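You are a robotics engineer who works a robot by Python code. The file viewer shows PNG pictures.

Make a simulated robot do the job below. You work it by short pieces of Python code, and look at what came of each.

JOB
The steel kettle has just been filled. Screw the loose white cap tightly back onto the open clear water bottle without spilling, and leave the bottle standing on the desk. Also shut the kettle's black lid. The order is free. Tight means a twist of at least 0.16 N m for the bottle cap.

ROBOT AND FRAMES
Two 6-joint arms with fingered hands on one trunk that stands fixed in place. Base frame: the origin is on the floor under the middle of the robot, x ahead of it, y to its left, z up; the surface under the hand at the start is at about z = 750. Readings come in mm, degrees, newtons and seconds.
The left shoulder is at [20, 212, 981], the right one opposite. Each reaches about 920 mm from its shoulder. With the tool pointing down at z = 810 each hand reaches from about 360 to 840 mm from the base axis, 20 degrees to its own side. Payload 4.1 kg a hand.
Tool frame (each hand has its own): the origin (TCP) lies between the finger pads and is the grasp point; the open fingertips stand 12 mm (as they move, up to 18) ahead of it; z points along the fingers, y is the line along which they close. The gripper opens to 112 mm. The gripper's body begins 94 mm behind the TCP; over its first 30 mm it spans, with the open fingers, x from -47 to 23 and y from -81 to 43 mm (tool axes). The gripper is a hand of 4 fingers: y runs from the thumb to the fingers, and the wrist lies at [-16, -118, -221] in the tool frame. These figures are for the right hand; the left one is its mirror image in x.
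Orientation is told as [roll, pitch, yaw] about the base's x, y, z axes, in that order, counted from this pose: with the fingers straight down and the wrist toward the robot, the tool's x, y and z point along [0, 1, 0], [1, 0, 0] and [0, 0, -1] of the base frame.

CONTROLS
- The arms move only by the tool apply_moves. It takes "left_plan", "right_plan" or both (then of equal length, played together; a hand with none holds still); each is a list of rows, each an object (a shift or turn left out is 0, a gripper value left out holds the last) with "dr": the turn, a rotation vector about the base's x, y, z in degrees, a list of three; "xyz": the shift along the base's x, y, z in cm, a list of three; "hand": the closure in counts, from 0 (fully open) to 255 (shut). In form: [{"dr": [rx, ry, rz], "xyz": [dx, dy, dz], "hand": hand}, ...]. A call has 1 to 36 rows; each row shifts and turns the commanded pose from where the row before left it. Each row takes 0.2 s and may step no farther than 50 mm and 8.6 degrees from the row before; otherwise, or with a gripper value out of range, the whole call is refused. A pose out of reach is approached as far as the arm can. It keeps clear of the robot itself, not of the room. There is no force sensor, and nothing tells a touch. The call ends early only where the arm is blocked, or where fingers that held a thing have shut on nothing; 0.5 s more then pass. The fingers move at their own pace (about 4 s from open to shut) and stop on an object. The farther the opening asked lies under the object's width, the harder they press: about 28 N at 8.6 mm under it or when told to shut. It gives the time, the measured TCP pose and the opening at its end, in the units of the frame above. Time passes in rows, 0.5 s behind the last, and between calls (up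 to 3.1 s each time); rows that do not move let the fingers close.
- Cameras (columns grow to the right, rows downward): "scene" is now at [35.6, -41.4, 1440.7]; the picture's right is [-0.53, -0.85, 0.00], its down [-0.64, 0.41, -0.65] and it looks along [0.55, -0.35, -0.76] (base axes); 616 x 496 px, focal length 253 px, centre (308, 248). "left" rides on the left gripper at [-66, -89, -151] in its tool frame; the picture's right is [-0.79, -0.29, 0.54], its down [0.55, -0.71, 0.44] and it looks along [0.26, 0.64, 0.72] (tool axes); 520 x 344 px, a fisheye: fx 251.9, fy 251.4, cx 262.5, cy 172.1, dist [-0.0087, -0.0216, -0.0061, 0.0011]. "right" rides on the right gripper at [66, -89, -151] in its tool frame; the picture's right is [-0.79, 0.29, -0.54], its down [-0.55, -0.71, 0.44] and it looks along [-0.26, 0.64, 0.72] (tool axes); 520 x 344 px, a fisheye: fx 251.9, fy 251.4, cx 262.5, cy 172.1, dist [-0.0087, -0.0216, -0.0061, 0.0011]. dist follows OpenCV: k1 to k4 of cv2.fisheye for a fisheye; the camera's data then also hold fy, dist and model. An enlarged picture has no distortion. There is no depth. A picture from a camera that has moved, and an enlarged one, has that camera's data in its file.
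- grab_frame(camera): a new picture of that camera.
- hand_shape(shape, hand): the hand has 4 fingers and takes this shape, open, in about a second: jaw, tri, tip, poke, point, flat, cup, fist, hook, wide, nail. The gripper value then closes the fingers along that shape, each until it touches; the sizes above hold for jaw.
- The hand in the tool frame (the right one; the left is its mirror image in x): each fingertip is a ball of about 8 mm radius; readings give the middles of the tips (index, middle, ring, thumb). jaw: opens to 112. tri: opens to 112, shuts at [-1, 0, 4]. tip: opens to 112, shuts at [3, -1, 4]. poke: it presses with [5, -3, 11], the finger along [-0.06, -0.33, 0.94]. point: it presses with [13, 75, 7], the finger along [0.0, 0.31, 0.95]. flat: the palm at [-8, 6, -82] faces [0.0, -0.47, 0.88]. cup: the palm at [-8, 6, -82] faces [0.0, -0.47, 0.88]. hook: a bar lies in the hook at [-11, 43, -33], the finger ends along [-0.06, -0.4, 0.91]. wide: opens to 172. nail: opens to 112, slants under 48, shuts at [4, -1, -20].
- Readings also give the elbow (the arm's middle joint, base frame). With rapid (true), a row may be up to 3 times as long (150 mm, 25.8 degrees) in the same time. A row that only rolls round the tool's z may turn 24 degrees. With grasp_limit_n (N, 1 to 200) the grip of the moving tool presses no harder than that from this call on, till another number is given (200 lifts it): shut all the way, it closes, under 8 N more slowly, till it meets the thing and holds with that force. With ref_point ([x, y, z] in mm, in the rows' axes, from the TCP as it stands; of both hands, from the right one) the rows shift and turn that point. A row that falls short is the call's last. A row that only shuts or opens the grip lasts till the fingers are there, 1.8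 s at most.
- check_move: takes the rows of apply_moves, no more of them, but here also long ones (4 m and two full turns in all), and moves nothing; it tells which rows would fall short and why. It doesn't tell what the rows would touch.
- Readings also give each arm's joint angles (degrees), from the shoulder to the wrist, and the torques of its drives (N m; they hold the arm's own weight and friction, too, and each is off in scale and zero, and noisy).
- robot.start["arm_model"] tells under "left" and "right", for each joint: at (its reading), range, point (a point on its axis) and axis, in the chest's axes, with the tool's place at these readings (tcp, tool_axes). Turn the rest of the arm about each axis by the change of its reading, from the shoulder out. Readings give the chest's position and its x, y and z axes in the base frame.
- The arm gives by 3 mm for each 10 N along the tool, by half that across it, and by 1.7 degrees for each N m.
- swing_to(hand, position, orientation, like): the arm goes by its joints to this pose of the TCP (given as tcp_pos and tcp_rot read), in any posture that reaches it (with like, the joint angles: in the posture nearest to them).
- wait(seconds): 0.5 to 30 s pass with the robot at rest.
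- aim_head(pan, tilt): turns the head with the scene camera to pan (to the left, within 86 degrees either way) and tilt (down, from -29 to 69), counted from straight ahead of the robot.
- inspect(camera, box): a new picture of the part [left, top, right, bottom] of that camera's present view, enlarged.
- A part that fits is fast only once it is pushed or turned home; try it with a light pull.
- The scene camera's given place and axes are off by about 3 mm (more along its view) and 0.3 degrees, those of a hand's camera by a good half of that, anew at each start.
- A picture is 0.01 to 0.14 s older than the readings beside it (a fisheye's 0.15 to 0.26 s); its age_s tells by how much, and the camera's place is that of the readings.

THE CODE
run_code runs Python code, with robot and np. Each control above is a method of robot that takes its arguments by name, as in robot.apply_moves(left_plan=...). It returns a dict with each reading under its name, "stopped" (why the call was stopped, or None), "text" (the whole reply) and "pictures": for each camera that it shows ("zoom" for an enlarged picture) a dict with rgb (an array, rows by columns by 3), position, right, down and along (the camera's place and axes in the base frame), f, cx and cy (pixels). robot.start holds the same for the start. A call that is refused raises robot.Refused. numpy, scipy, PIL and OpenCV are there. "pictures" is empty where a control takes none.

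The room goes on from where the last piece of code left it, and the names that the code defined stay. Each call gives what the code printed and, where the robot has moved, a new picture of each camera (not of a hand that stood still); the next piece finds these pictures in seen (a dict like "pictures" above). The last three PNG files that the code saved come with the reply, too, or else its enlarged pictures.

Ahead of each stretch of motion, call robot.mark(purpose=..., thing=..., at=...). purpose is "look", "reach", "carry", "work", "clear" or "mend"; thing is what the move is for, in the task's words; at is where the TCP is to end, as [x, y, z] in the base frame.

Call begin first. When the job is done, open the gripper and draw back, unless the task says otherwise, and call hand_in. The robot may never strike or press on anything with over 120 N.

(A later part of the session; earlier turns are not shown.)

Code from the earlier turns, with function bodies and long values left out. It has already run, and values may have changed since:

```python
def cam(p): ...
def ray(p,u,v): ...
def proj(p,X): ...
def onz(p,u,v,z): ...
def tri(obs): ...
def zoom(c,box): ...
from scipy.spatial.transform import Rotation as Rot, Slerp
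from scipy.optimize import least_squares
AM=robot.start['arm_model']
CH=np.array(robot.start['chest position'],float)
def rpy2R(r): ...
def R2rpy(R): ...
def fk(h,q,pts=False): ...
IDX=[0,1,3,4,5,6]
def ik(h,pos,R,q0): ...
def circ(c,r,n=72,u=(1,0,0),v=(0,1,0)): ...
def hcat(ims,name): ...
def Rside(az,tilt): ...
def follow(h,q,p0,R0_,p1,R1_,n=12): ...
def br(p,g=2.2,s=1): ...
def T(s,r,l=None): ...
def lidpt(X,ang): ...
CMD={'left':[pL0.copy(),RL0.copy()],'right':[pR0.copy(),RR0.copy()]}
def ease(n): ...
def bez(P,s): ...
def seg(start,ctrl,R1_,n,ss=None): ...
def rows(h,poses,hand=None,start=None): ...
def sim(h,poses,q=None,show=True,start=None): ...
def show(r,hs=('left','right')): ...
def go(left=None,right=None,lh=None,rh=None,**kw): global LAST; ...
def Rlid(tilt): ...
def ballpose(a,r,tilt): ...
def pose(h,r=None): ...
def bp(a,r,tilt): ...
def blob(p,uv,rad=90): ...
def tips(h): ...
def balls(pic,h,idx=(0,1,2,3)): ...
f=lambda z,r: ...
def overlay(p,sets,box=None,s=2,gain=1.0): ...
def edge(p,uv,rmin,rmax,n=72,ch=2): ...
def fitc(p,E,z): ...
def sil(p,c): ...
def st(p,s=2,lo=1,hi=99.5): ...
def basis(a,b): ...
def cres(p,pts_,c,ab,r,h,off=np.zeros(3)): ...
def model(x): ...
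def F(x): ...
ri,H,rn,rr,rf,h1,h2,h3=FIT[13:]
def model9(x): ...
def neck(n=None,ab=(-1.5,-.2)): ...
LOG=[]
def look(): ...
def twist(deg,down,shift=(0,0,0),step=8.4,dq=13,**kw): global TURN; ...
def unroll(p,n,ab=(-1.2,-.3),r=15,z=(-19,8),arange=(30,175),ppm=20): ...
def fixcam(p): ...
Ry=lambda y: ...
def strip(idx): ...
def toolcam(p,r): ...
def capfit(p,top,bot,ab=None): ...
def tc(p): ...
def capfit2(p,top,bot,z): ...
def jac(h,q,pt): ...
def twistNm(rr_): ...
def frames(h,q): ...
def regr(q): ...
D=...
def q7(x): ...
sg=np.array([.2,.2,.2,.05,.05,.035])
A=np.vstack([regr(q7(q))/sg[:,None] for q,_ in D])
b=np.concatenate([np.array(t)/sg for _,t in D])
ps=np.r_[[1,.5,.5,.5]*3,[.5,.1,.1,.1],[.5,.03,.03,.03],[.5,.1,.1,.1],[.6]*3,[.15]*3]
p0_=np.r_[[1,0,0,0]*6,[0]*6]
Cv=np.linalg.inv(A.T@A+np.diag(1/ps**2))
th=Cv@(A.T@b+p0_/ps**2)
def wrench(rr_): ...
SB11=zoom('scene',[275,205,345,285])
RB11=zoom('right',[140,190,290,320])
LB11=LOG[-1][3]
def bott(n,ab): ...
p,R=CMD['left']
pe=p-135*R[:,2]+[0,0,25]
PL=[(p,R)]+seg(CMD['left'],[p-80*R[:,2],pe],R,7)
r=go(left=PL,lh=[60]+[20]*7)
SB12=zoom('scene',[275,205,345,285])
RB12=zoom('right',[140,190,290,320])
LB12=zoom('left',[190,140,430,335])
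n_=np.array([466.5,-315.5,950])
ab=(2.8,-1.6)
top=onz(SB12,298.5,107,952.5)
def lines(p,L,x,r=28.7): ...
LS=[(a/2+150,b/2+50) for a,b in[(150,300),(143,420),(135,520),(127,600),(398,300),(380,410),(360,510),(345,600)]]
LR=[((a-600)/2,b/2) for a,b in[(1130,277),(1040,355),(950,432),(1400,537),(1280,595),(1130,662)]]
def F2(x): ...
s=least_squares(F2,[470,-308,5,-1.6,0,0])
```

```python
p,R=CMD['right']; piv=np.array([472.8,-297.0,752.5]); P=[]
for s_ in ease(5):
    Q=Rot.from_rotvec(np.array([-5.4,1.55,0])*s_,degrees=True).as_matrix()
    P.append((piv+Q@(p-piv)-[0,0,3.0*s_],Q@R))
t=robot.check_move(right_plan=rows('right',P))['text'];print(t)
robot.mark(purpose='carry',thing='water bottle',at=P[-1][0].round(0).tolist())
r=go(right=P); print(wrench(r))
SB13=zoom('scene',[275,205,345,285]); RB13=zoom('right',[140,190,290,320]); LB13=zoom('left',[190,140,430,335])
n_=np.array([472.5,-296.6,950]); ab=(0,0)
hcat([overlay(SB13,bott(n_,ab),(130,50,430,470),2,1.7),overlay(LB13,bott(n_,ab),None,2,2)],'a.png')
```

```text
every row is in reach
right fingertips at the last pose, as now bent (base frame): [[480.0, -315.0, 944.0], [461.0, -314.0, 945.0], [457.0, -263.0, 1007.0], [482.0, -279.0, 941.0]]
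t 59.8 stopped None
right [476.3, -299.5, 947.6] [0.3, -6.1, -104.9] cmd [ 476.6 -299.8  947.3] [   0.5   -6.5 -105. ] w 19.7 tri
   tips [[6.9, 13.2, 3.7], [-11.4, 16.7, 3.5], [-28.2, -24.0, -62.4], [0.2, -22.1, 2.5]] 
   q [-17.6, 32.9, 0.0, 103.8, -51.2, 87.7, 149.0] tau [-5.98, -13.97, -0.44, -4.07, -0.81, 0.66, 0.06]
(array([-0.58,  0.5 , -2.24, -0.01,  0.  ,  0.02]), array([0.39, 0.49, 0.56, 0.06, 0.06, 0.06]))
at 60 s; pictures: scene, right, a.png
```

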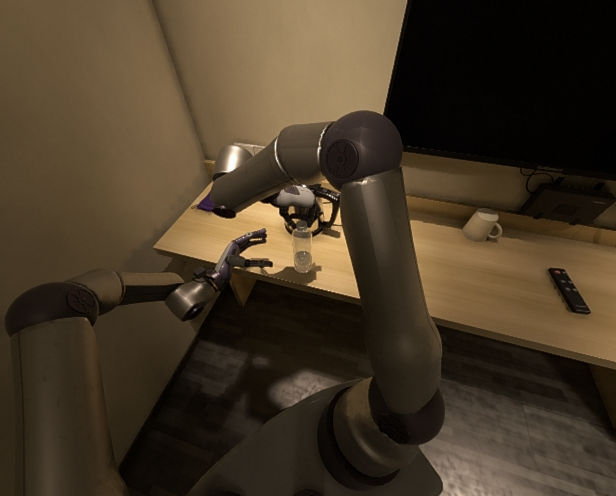

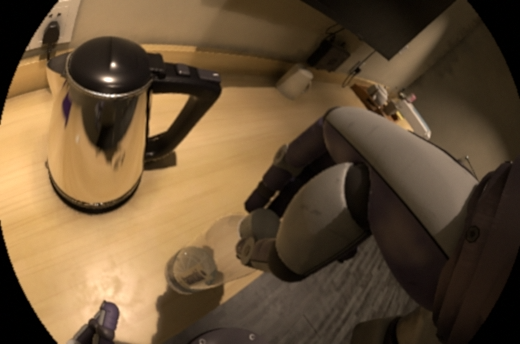

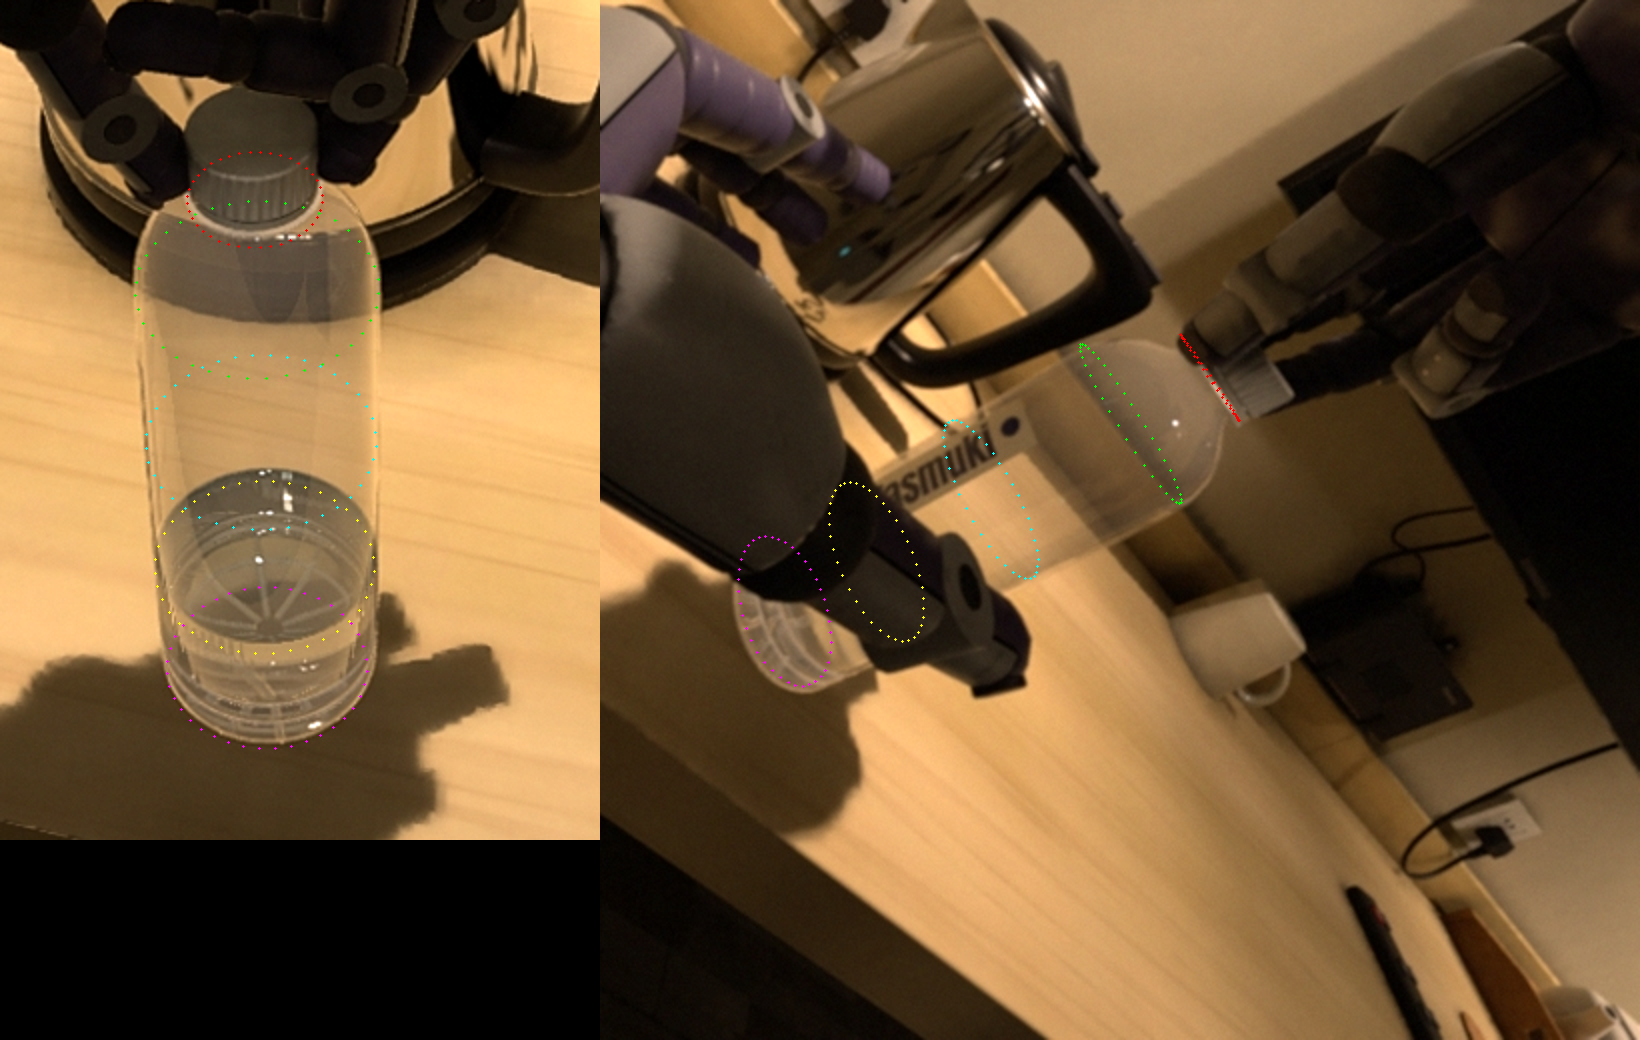

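```python
p,R=CMD['right']; pe=p+[-35,0,140]
P=[(p,R),(p+[0,0,10],R),(p+[0,0,28],R)]
P+=seg(P[-1],[p+[0,0,90],pe],rpy2R([0,0,-88]),5)
t=robot.check_move(right_plan=rows('right',P))['text'];print(t)
robot.mark(purpose='clear',thing='white cap',at=pe.round(0).tolist())
r=go(right=P,rh=[145]+[0]*7)
SF=zoom('scene',[265,160,355,285]); LF=zoom('left',[350,195,410,255]); LKF=zoom('left',[275,85,375,205])
br(SF,1.3,2).save('a.png'); hcat([br(LF,1.5),br(LKF,1.5)],'b.png')
```

```text
every row is in reach
right fingertips at the last pose, as now bent (base frame): [[449.0, -313.0, 1083.0], [431.0, -318.0, 1083.0], [413.0, -277.0, 1150.0], [441.0, -278.0, 1084.0]]
t 62.9 stopped None
right [441.4, -299.2, 1086.4] [-0.1, -0.1, -87.9] cmd [ 441.6 -299.8 1087.3] [  0.   0. -88.] w 109.8 tri
   tips [[11.8, 62.9, 4.0], [-10.9, 64.0, 5.2], [-27.2, -20.9, -45.0], [0.5, -63.6, 2.1]] 
   q [-24.7, 15.5, 0.0, 101.3, -50.6, 93.0, 123.8] tau [-4.86, -9.79, -0.46, -5.81, -1.44, 0.48, 0.14]
at 63 s; pictures: scene, right, a.png, b.png
```

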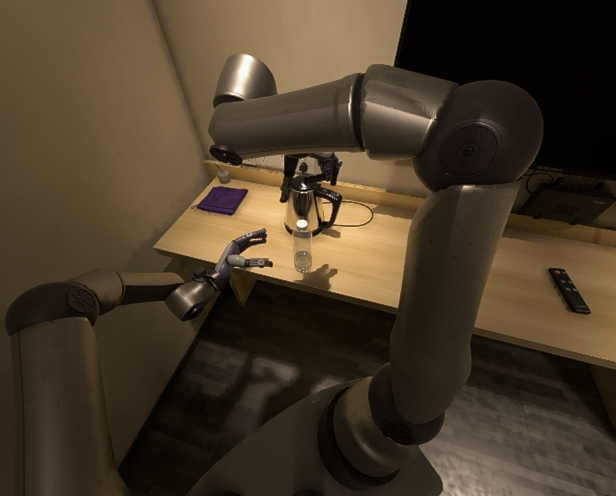

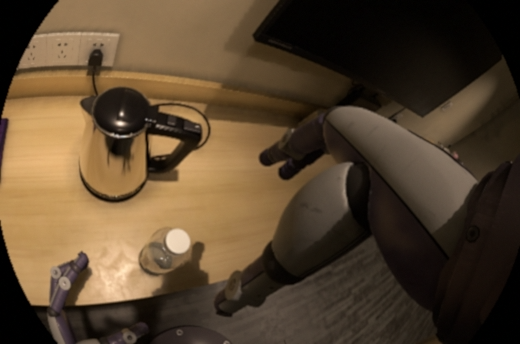

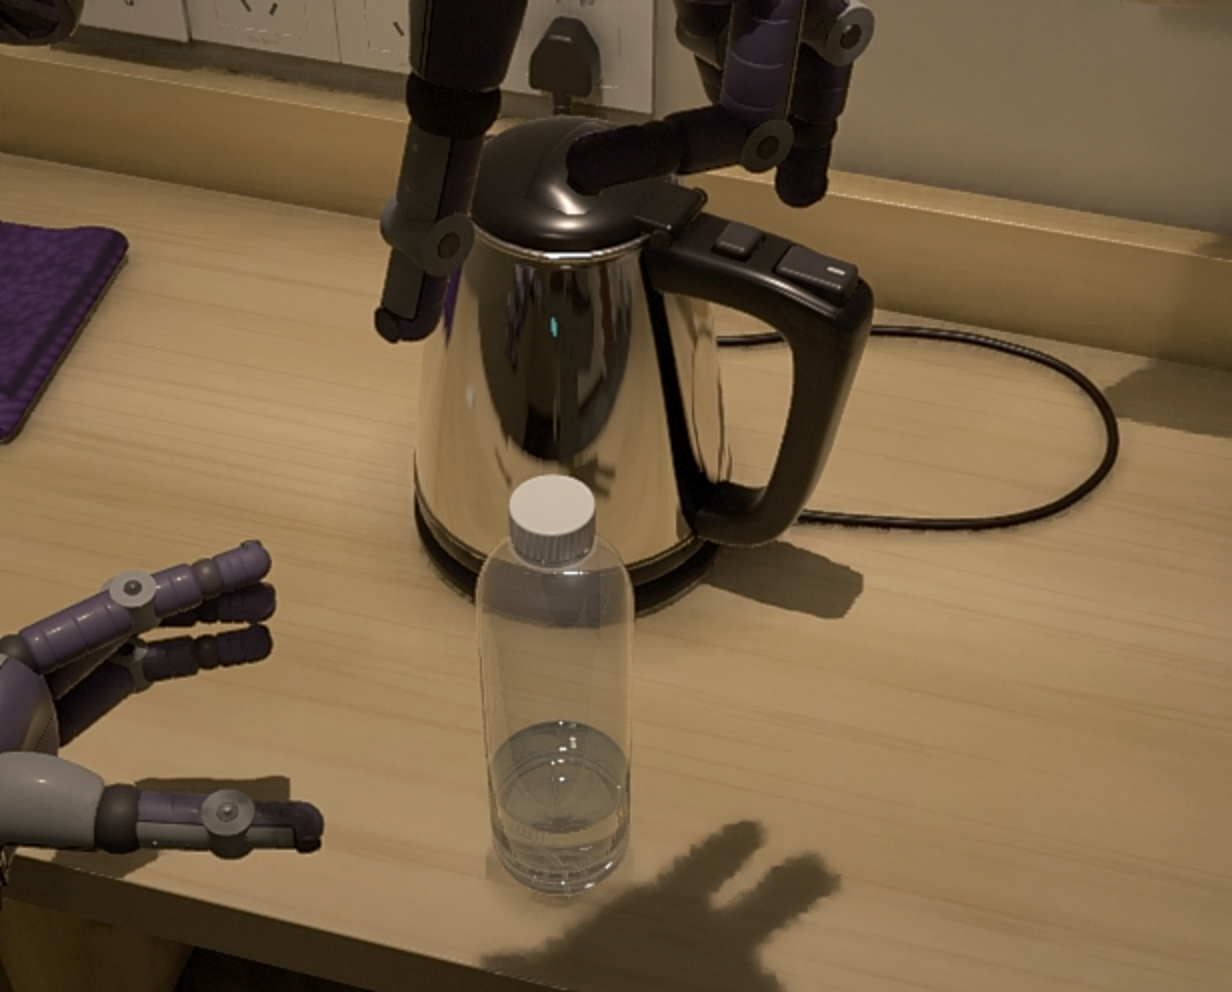

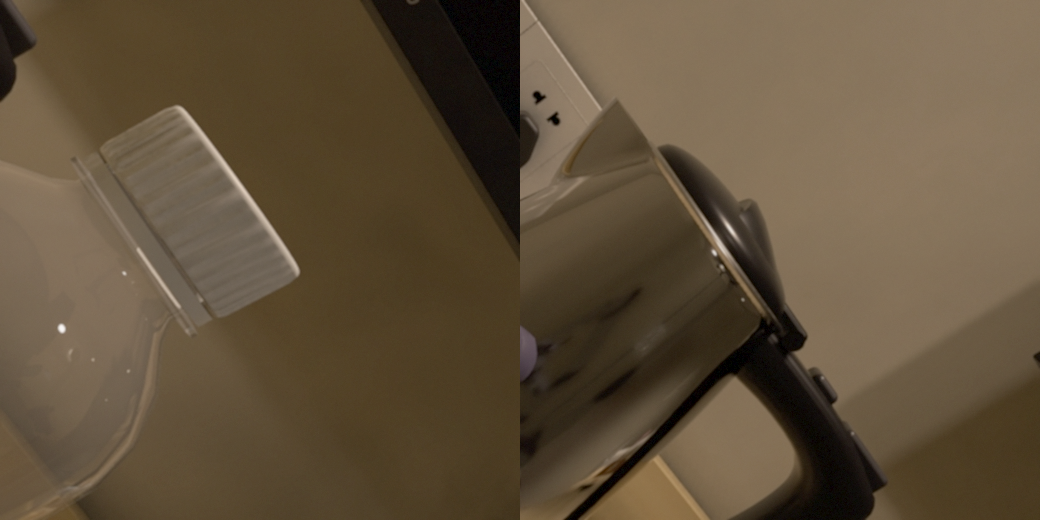

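Request:
hand_in()

```text
Handed in.
```

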